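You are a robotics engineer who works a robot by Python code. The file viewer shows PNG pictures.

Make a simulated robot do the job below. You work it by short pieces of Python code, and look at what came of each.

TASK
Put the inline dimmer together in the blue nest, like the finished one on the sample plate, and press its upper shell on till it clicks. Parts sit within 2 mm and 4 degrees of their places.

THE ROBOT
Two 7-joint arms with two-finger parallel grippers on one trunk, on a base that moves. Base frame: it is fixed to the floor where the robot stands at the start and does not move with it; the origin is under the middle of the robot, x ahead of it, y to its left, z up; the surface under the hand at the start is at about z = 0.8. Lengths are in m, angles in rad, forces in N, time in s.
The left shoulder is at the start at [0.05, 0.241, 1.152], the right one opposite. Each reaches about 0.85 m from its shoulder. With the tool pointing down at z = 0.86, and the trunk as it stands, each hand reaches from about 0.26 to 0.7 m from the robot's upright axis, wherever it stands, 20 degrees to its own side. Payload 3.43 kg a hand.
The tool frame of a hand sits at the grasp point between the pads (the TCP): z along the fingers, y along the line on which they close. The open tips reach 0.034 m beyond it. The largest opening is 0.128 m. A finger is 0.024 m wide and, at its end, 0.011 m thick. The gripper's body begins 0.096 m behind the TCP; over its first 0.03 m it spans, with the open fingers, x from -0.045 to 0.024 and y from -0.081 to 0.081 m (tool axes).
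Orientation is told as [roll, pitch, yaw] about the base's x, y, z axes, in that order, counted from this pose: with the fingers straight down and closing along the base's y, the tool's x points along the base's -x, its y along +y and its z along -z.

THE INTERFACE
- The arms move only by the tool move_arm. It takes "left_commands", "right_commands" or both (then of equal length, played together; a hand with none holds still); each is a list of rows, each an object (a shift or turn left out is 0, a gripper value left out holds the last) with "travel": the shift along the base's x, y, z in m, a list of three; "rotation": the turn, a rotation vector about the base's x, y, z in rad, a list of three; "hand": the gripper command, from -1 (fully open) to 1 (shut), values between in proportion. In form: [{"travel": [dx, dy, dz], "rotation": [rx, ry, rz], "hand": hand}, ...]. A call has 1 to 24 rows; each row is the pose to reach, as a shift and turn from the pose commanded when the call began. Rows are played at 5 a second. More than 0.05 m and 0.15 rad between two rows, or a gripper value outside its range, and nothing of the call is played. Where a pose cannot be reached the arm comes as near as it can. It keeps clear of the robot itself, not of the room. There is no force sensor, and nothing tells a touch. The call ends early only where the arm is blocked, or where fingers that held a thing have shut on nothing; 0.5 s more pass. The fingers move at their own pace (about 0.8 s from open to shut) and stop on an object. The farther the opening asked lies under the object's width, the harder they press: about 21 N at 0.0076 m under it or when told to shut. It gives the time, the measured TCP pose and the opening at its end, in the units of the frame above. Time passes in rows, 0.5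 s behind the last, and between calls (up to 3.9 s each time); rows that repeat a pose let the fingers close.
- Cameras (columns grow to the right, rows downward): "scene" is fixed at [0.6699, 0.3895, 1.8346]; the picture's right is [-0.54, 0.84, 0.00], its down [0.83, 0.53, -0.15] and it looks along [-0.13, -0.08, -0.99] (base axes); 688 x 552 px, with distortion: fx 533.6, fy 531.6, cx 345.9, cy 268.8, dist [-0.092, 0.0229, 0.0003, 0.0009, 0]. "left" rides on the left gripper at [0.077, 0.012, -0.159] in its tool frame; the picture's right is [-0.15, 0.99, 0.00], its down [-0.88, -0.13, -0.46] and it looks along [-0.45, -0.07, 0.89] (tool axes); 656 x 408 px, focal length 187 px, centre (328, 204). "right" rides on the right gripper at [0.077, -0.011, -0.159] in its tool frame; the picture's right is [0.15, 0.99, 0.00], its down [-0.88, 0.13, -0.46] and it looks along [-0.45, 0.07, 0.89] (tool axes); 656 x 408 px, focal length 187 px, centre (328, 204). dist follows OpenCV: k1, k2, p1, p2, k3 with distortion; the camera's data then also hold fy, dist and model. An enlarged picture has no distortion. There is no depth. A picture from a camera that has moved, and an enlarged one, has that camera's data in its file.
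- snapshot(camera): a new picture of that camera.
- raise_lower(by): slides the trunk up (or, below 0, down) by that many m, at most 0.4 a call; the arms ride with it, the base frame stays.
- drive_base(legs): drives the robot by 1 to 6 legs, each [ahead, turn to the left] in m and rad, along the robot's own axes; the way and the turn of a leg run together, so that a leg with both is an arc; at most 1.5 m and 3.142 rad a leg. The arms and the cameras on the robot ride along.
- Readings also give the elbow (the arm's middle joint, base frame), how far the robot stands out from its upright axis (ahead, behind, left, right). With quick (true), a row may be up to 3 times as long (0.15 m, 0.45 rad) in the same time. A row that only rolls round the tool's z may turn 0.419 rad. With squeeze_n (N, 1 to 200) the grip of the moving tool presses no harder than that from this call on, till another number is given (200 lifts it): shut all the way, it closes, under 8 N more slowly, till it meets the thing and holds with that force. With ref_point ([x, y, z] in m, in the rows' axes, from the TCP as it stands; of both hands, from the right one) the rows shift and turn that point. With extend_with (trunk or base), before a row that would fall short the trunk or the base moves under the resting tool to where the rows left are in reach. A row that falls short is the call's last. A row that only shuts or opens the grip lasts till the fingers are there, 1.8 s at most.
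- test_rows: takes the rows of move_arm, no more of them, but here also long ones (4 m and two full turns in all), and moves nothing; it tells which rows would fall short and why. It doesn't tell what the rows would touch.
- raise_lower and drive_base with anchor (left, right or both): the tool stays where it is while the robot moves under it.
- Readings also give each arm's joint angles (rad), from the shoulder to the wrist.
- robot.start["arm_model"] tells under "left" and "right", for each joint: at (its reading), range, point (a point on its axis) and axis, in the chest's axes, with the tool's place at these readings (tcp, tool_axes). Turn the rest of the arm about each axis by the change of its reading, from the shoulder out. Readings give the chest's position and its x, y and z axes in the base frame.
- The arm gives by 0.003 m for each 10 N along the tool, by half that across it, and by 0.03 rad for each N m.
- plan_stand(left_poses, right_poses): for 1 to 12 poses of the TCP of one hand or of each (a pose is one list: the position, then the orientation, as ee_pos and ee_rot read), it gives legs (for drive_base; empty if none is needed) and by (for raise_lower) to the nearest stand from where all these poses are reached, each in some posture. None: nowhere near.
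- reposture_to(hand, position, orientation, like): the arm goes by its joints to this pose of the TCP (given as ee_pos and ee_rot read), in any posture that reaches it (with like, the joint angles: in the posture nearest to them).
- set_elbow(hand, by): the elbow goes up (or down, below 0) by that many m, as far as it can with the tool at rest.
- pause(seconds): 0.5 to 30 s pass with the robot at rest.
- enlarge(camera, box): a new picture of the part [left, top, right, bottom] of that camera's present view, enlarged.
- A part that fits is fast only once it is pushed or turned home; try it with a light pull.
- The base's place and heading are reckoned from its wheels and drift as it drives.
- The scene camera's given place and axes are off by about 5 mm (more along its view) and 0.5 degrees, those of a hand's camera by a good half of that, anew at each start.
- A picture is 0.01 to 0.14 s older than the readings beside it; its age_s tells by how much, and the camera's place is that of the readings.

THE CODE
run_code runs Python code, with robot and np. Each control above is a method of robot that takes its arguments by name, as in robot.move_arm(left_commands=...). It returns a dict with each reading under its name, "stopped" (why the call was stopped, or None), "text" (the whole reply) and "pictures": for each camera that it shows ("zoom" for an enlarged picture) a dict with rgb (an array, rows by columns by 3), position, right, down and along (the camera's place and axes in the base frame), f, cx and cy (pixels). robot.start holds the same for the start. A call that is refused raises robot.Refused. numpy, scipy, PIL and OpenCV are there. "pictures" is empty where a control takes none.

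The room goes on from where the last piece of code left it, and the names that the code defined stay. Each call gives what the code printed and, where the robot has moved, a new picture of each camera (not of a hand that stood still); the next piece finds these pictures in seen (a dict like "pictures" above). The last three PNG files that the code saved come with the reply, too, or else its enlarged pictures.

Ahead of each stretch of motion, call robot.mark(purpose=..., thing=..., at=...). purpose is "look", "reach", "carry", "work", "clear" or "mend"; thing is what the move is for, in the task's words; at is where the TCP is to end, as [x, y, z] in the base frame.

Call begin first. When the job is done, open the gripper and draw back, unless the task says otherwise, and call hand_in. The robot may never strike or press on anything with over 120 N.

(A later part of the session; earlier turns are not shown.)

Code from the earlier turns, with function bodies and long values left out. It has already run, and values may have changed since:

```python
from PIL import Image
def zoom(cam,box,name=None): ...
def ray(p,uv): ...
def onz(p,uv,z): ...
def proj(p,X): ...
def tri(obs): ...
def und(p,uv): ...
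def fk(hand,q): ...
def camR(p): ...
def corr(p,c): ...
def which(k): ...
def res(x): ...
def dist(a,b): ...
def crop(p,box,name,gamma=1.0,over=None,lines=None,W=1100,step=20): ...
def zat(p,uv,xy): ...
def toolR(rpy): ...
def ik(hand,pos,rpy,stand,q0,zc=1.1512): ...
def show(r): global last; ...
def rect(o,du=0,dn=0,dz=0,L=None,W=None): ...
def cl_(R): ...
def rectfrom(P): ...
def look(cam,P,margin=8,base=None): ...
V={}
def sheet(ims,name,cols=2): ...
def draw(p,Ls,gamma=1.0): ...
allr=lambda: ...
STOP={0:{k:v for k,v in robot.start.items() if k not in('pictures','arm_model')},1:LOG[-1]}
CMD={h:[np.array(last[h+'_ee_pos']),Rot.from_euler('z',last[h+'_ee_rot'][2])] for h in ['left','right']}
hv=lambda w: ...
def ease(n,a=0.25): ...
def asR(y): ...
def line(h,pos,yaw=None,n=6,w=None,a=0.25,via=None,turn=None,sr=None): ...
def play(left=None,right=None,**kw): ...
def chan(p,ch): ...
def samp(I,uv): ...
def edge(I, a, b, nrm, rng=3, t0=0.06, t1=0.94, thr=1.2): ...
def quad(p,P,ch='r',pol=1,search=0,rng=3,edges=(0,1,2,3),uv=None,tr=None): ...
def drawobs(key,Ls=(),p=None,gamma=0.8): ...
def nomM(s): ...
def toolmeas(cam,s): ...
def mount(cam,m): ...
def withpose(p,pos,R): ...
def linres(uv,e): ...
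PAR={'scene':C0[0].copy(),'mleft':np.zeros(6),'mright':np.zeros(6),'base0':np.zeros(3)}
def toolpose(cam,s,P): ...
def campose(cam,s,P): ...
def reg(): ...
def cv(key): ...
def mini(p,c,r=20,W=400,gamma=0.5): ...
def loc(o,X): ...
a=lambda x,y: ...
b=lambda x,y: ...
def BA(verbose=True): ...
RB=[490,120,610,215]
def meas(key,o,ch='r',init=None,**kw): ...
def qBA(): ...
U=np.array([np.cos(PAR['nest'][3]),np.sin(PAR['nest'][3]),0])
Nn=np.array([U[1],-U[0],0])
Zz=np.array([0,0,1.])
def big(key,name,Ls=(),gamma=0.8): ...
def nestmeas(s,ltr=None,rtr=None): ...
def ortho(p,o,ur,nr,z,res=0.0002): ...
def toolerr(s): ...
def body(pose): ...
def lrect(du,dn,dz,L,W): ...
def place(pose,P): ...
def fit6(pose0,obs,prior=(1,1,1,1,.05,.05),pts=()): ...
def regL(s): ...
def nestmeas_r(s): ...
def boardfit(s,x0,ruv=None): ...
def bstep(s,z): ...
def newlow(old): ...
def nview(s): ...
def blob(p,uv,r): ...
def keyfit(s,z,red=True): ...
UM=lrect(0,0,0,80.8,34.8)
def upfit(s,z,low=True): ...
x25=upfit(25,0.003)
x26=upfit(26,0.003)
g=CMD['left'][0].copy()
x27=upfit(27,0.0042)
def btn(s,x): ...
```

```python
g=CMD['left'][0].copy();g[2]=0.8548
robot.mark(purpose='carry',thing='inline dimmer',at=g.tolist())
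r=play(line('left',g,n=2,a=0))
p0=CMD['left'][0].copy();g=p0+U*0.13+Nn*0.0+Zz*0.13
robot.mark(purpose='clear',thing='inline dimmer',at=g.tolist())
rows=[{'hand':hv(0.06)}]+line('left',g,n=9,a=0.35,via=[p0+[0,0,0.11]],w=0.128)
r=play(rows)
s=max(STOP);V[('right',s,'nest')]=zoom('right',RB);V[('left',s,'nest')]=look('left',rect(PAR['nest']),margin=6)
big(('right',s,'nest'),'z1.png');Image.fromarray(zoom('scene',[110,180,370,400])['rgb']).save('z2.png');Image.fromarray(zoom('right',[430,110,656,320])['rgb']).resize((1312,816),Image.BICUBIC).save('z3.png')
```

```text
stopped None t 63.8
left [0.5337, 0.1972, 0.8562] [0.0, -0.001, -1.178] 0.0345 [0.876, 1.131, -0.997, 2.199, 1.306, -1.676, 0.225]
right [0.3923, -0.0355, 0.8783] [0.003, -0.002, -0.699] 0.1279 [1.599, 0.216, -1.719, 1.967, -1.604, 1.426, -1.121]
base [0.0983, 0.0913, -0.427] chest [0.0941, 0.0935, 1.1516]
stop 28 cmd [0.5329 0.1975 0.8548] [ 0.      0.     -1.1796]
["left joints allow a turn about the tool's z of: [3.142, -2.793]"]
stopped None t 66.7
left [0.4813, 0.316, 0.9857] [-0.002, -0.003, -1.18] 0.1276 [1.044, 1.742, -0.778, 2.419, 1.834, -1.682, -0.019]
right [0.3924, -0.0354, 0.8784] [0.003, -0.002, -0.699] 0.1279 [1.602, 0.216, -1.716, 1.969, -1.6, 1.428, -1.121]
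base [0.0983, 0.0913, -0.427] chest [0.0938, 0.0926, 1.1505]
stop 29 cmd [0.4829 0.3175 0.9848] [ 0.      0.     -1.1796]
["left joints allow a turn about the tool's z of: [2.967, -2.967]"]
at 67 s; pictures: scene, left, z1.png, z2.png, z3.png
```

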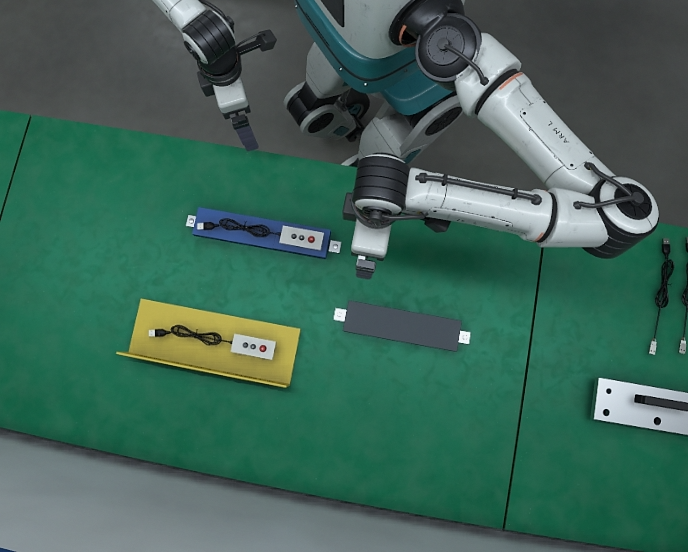

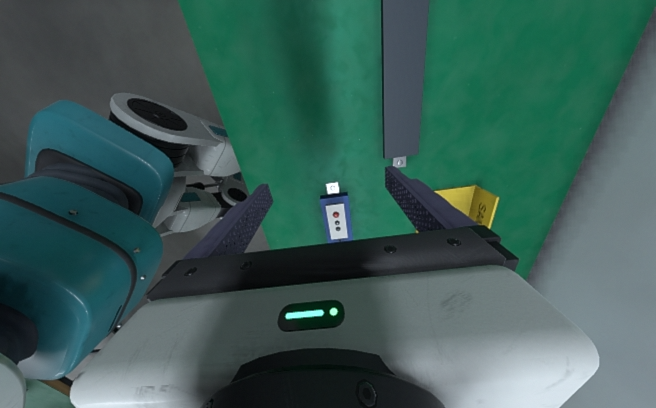

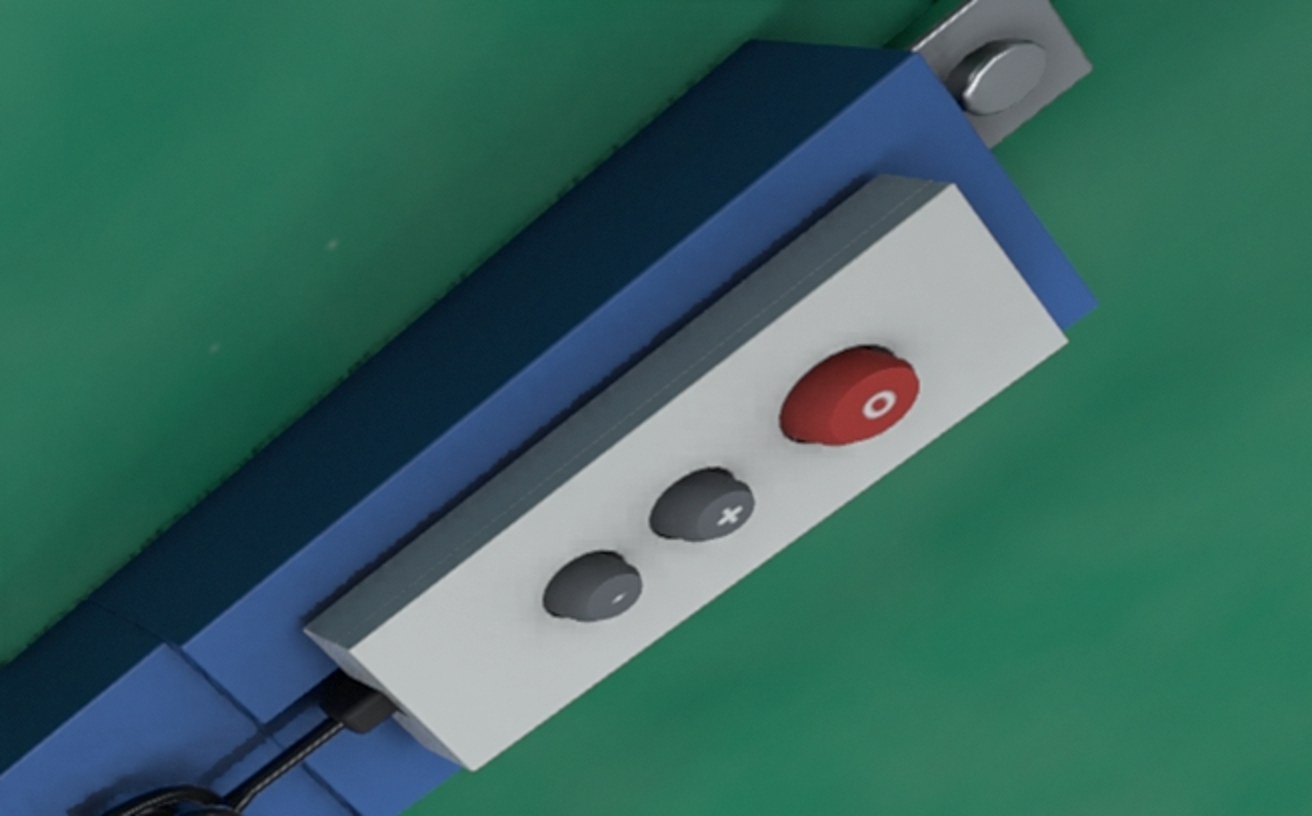

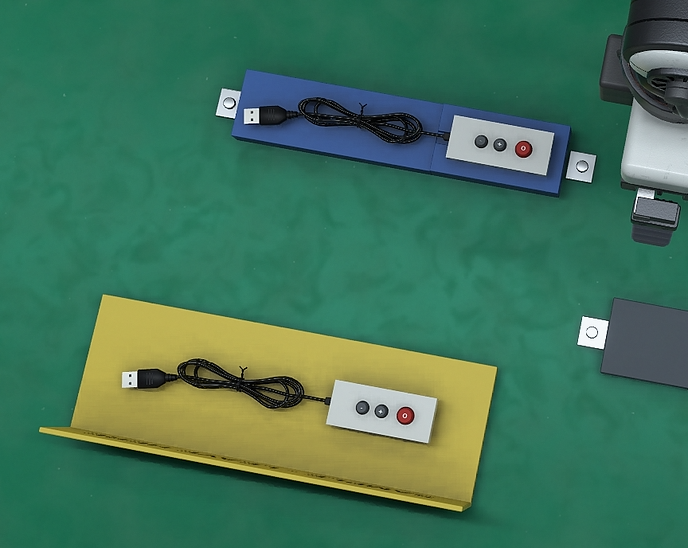

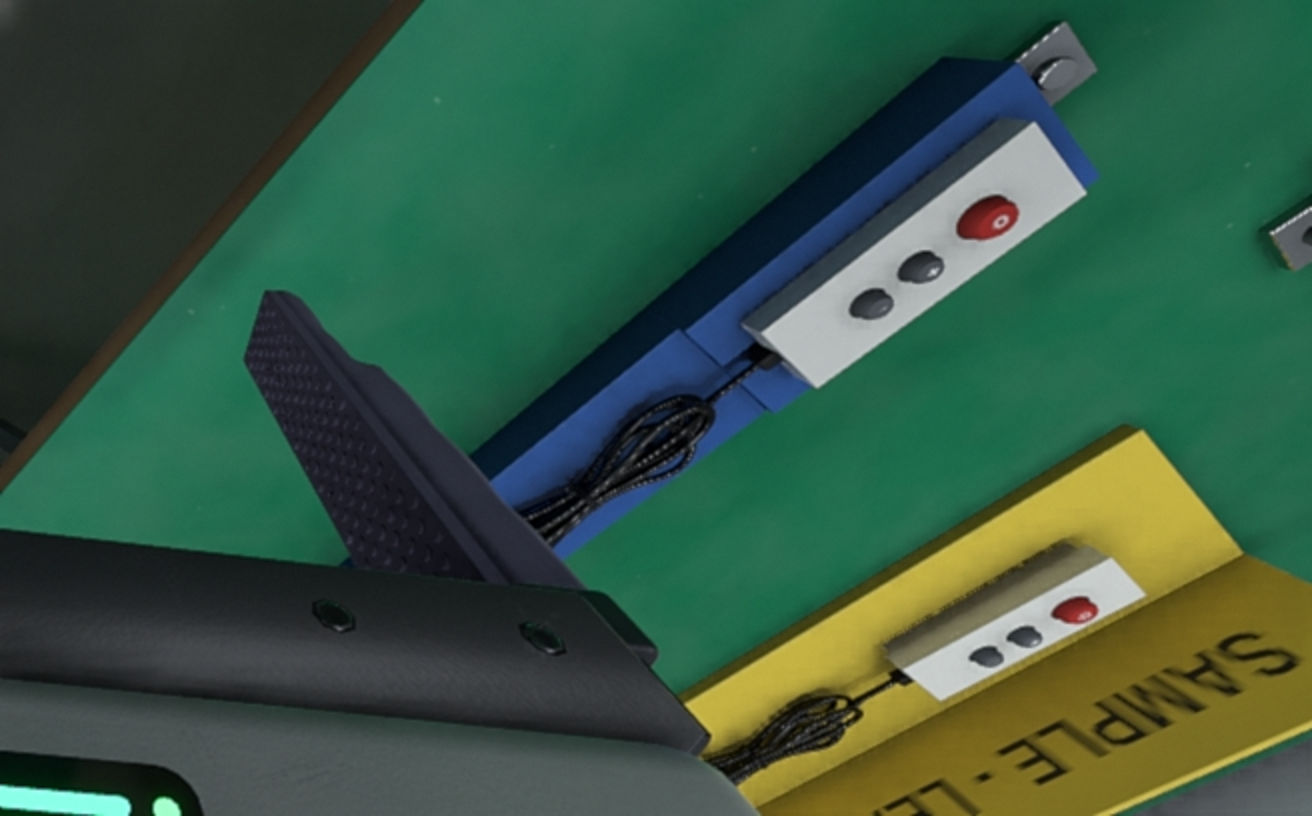

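```python
V[('scene',0,'n29')]=zoom('scene',[265,208,345,272])
meas(('right',s,'nest'),'nest','b',edges=(0,1),rng=4);meas(('left',s,'nest'),'nest','b',edges=(0,1,2),search=6);qBA()
x=np.r_[PAR['lowN'][:3]+Zz*0.0026,PAR['lowN'][3],0,0]
cs=[cv(('right',s,'nest')),cv(('left',s,'nest')),cv(('scene',0,'n29'))]
x=fit6(x,[(c,UM,quad(c,place(x,UM),'r',search=5)) for c in cs])
print('upper vs lower',loc(PAR['lowN'],x[:3]),'vs nest',loc(PAR['nest'],x[:3]),'deg',np.rad2deg([x[3]-PAR['nest'][3],x[4],x[5]]))
for k,du,rr in (('red',19.2,12),('minus',-14.8,6)):
    X=place(x,[np.array([du,0.2,4.9])/1000]);X,e=tri([(c,blob(c,proj(c,X)[0],rr)) for c in (cs[0],cs[2])]);print(k,loc(x,X),loc(PAR['lowN'],X),e)
```

```text
fit n 24 rms 0.27 sd [0.05 0.05 0.06 1.44 1.94 3.68]
upper vs lower [ 0.24 -0.08  2.91] vs nest [ 0.39 -0.54  9.96] deg [-0.1675 -0.1111 -0.1022]
red [19.08  0.09  4.63] [19.32  0.06  7.54] [np.float64(0.1), np.float64(0.1)]
minus [-14.92   0.42   4.58] [-14.68   0.3    7.49] [np.float64(0.1), np.float64(0.1)]
at 67 s; pictures: 237_zoom.png
```

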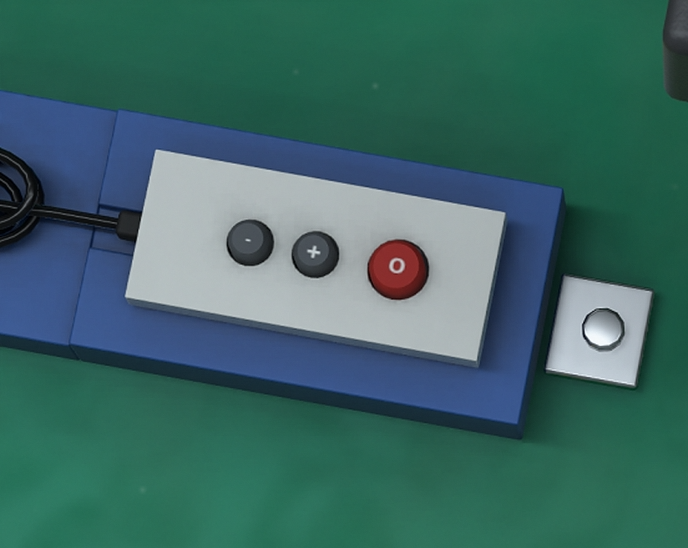

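Request:
hand_in()

```text
Handed in.
```

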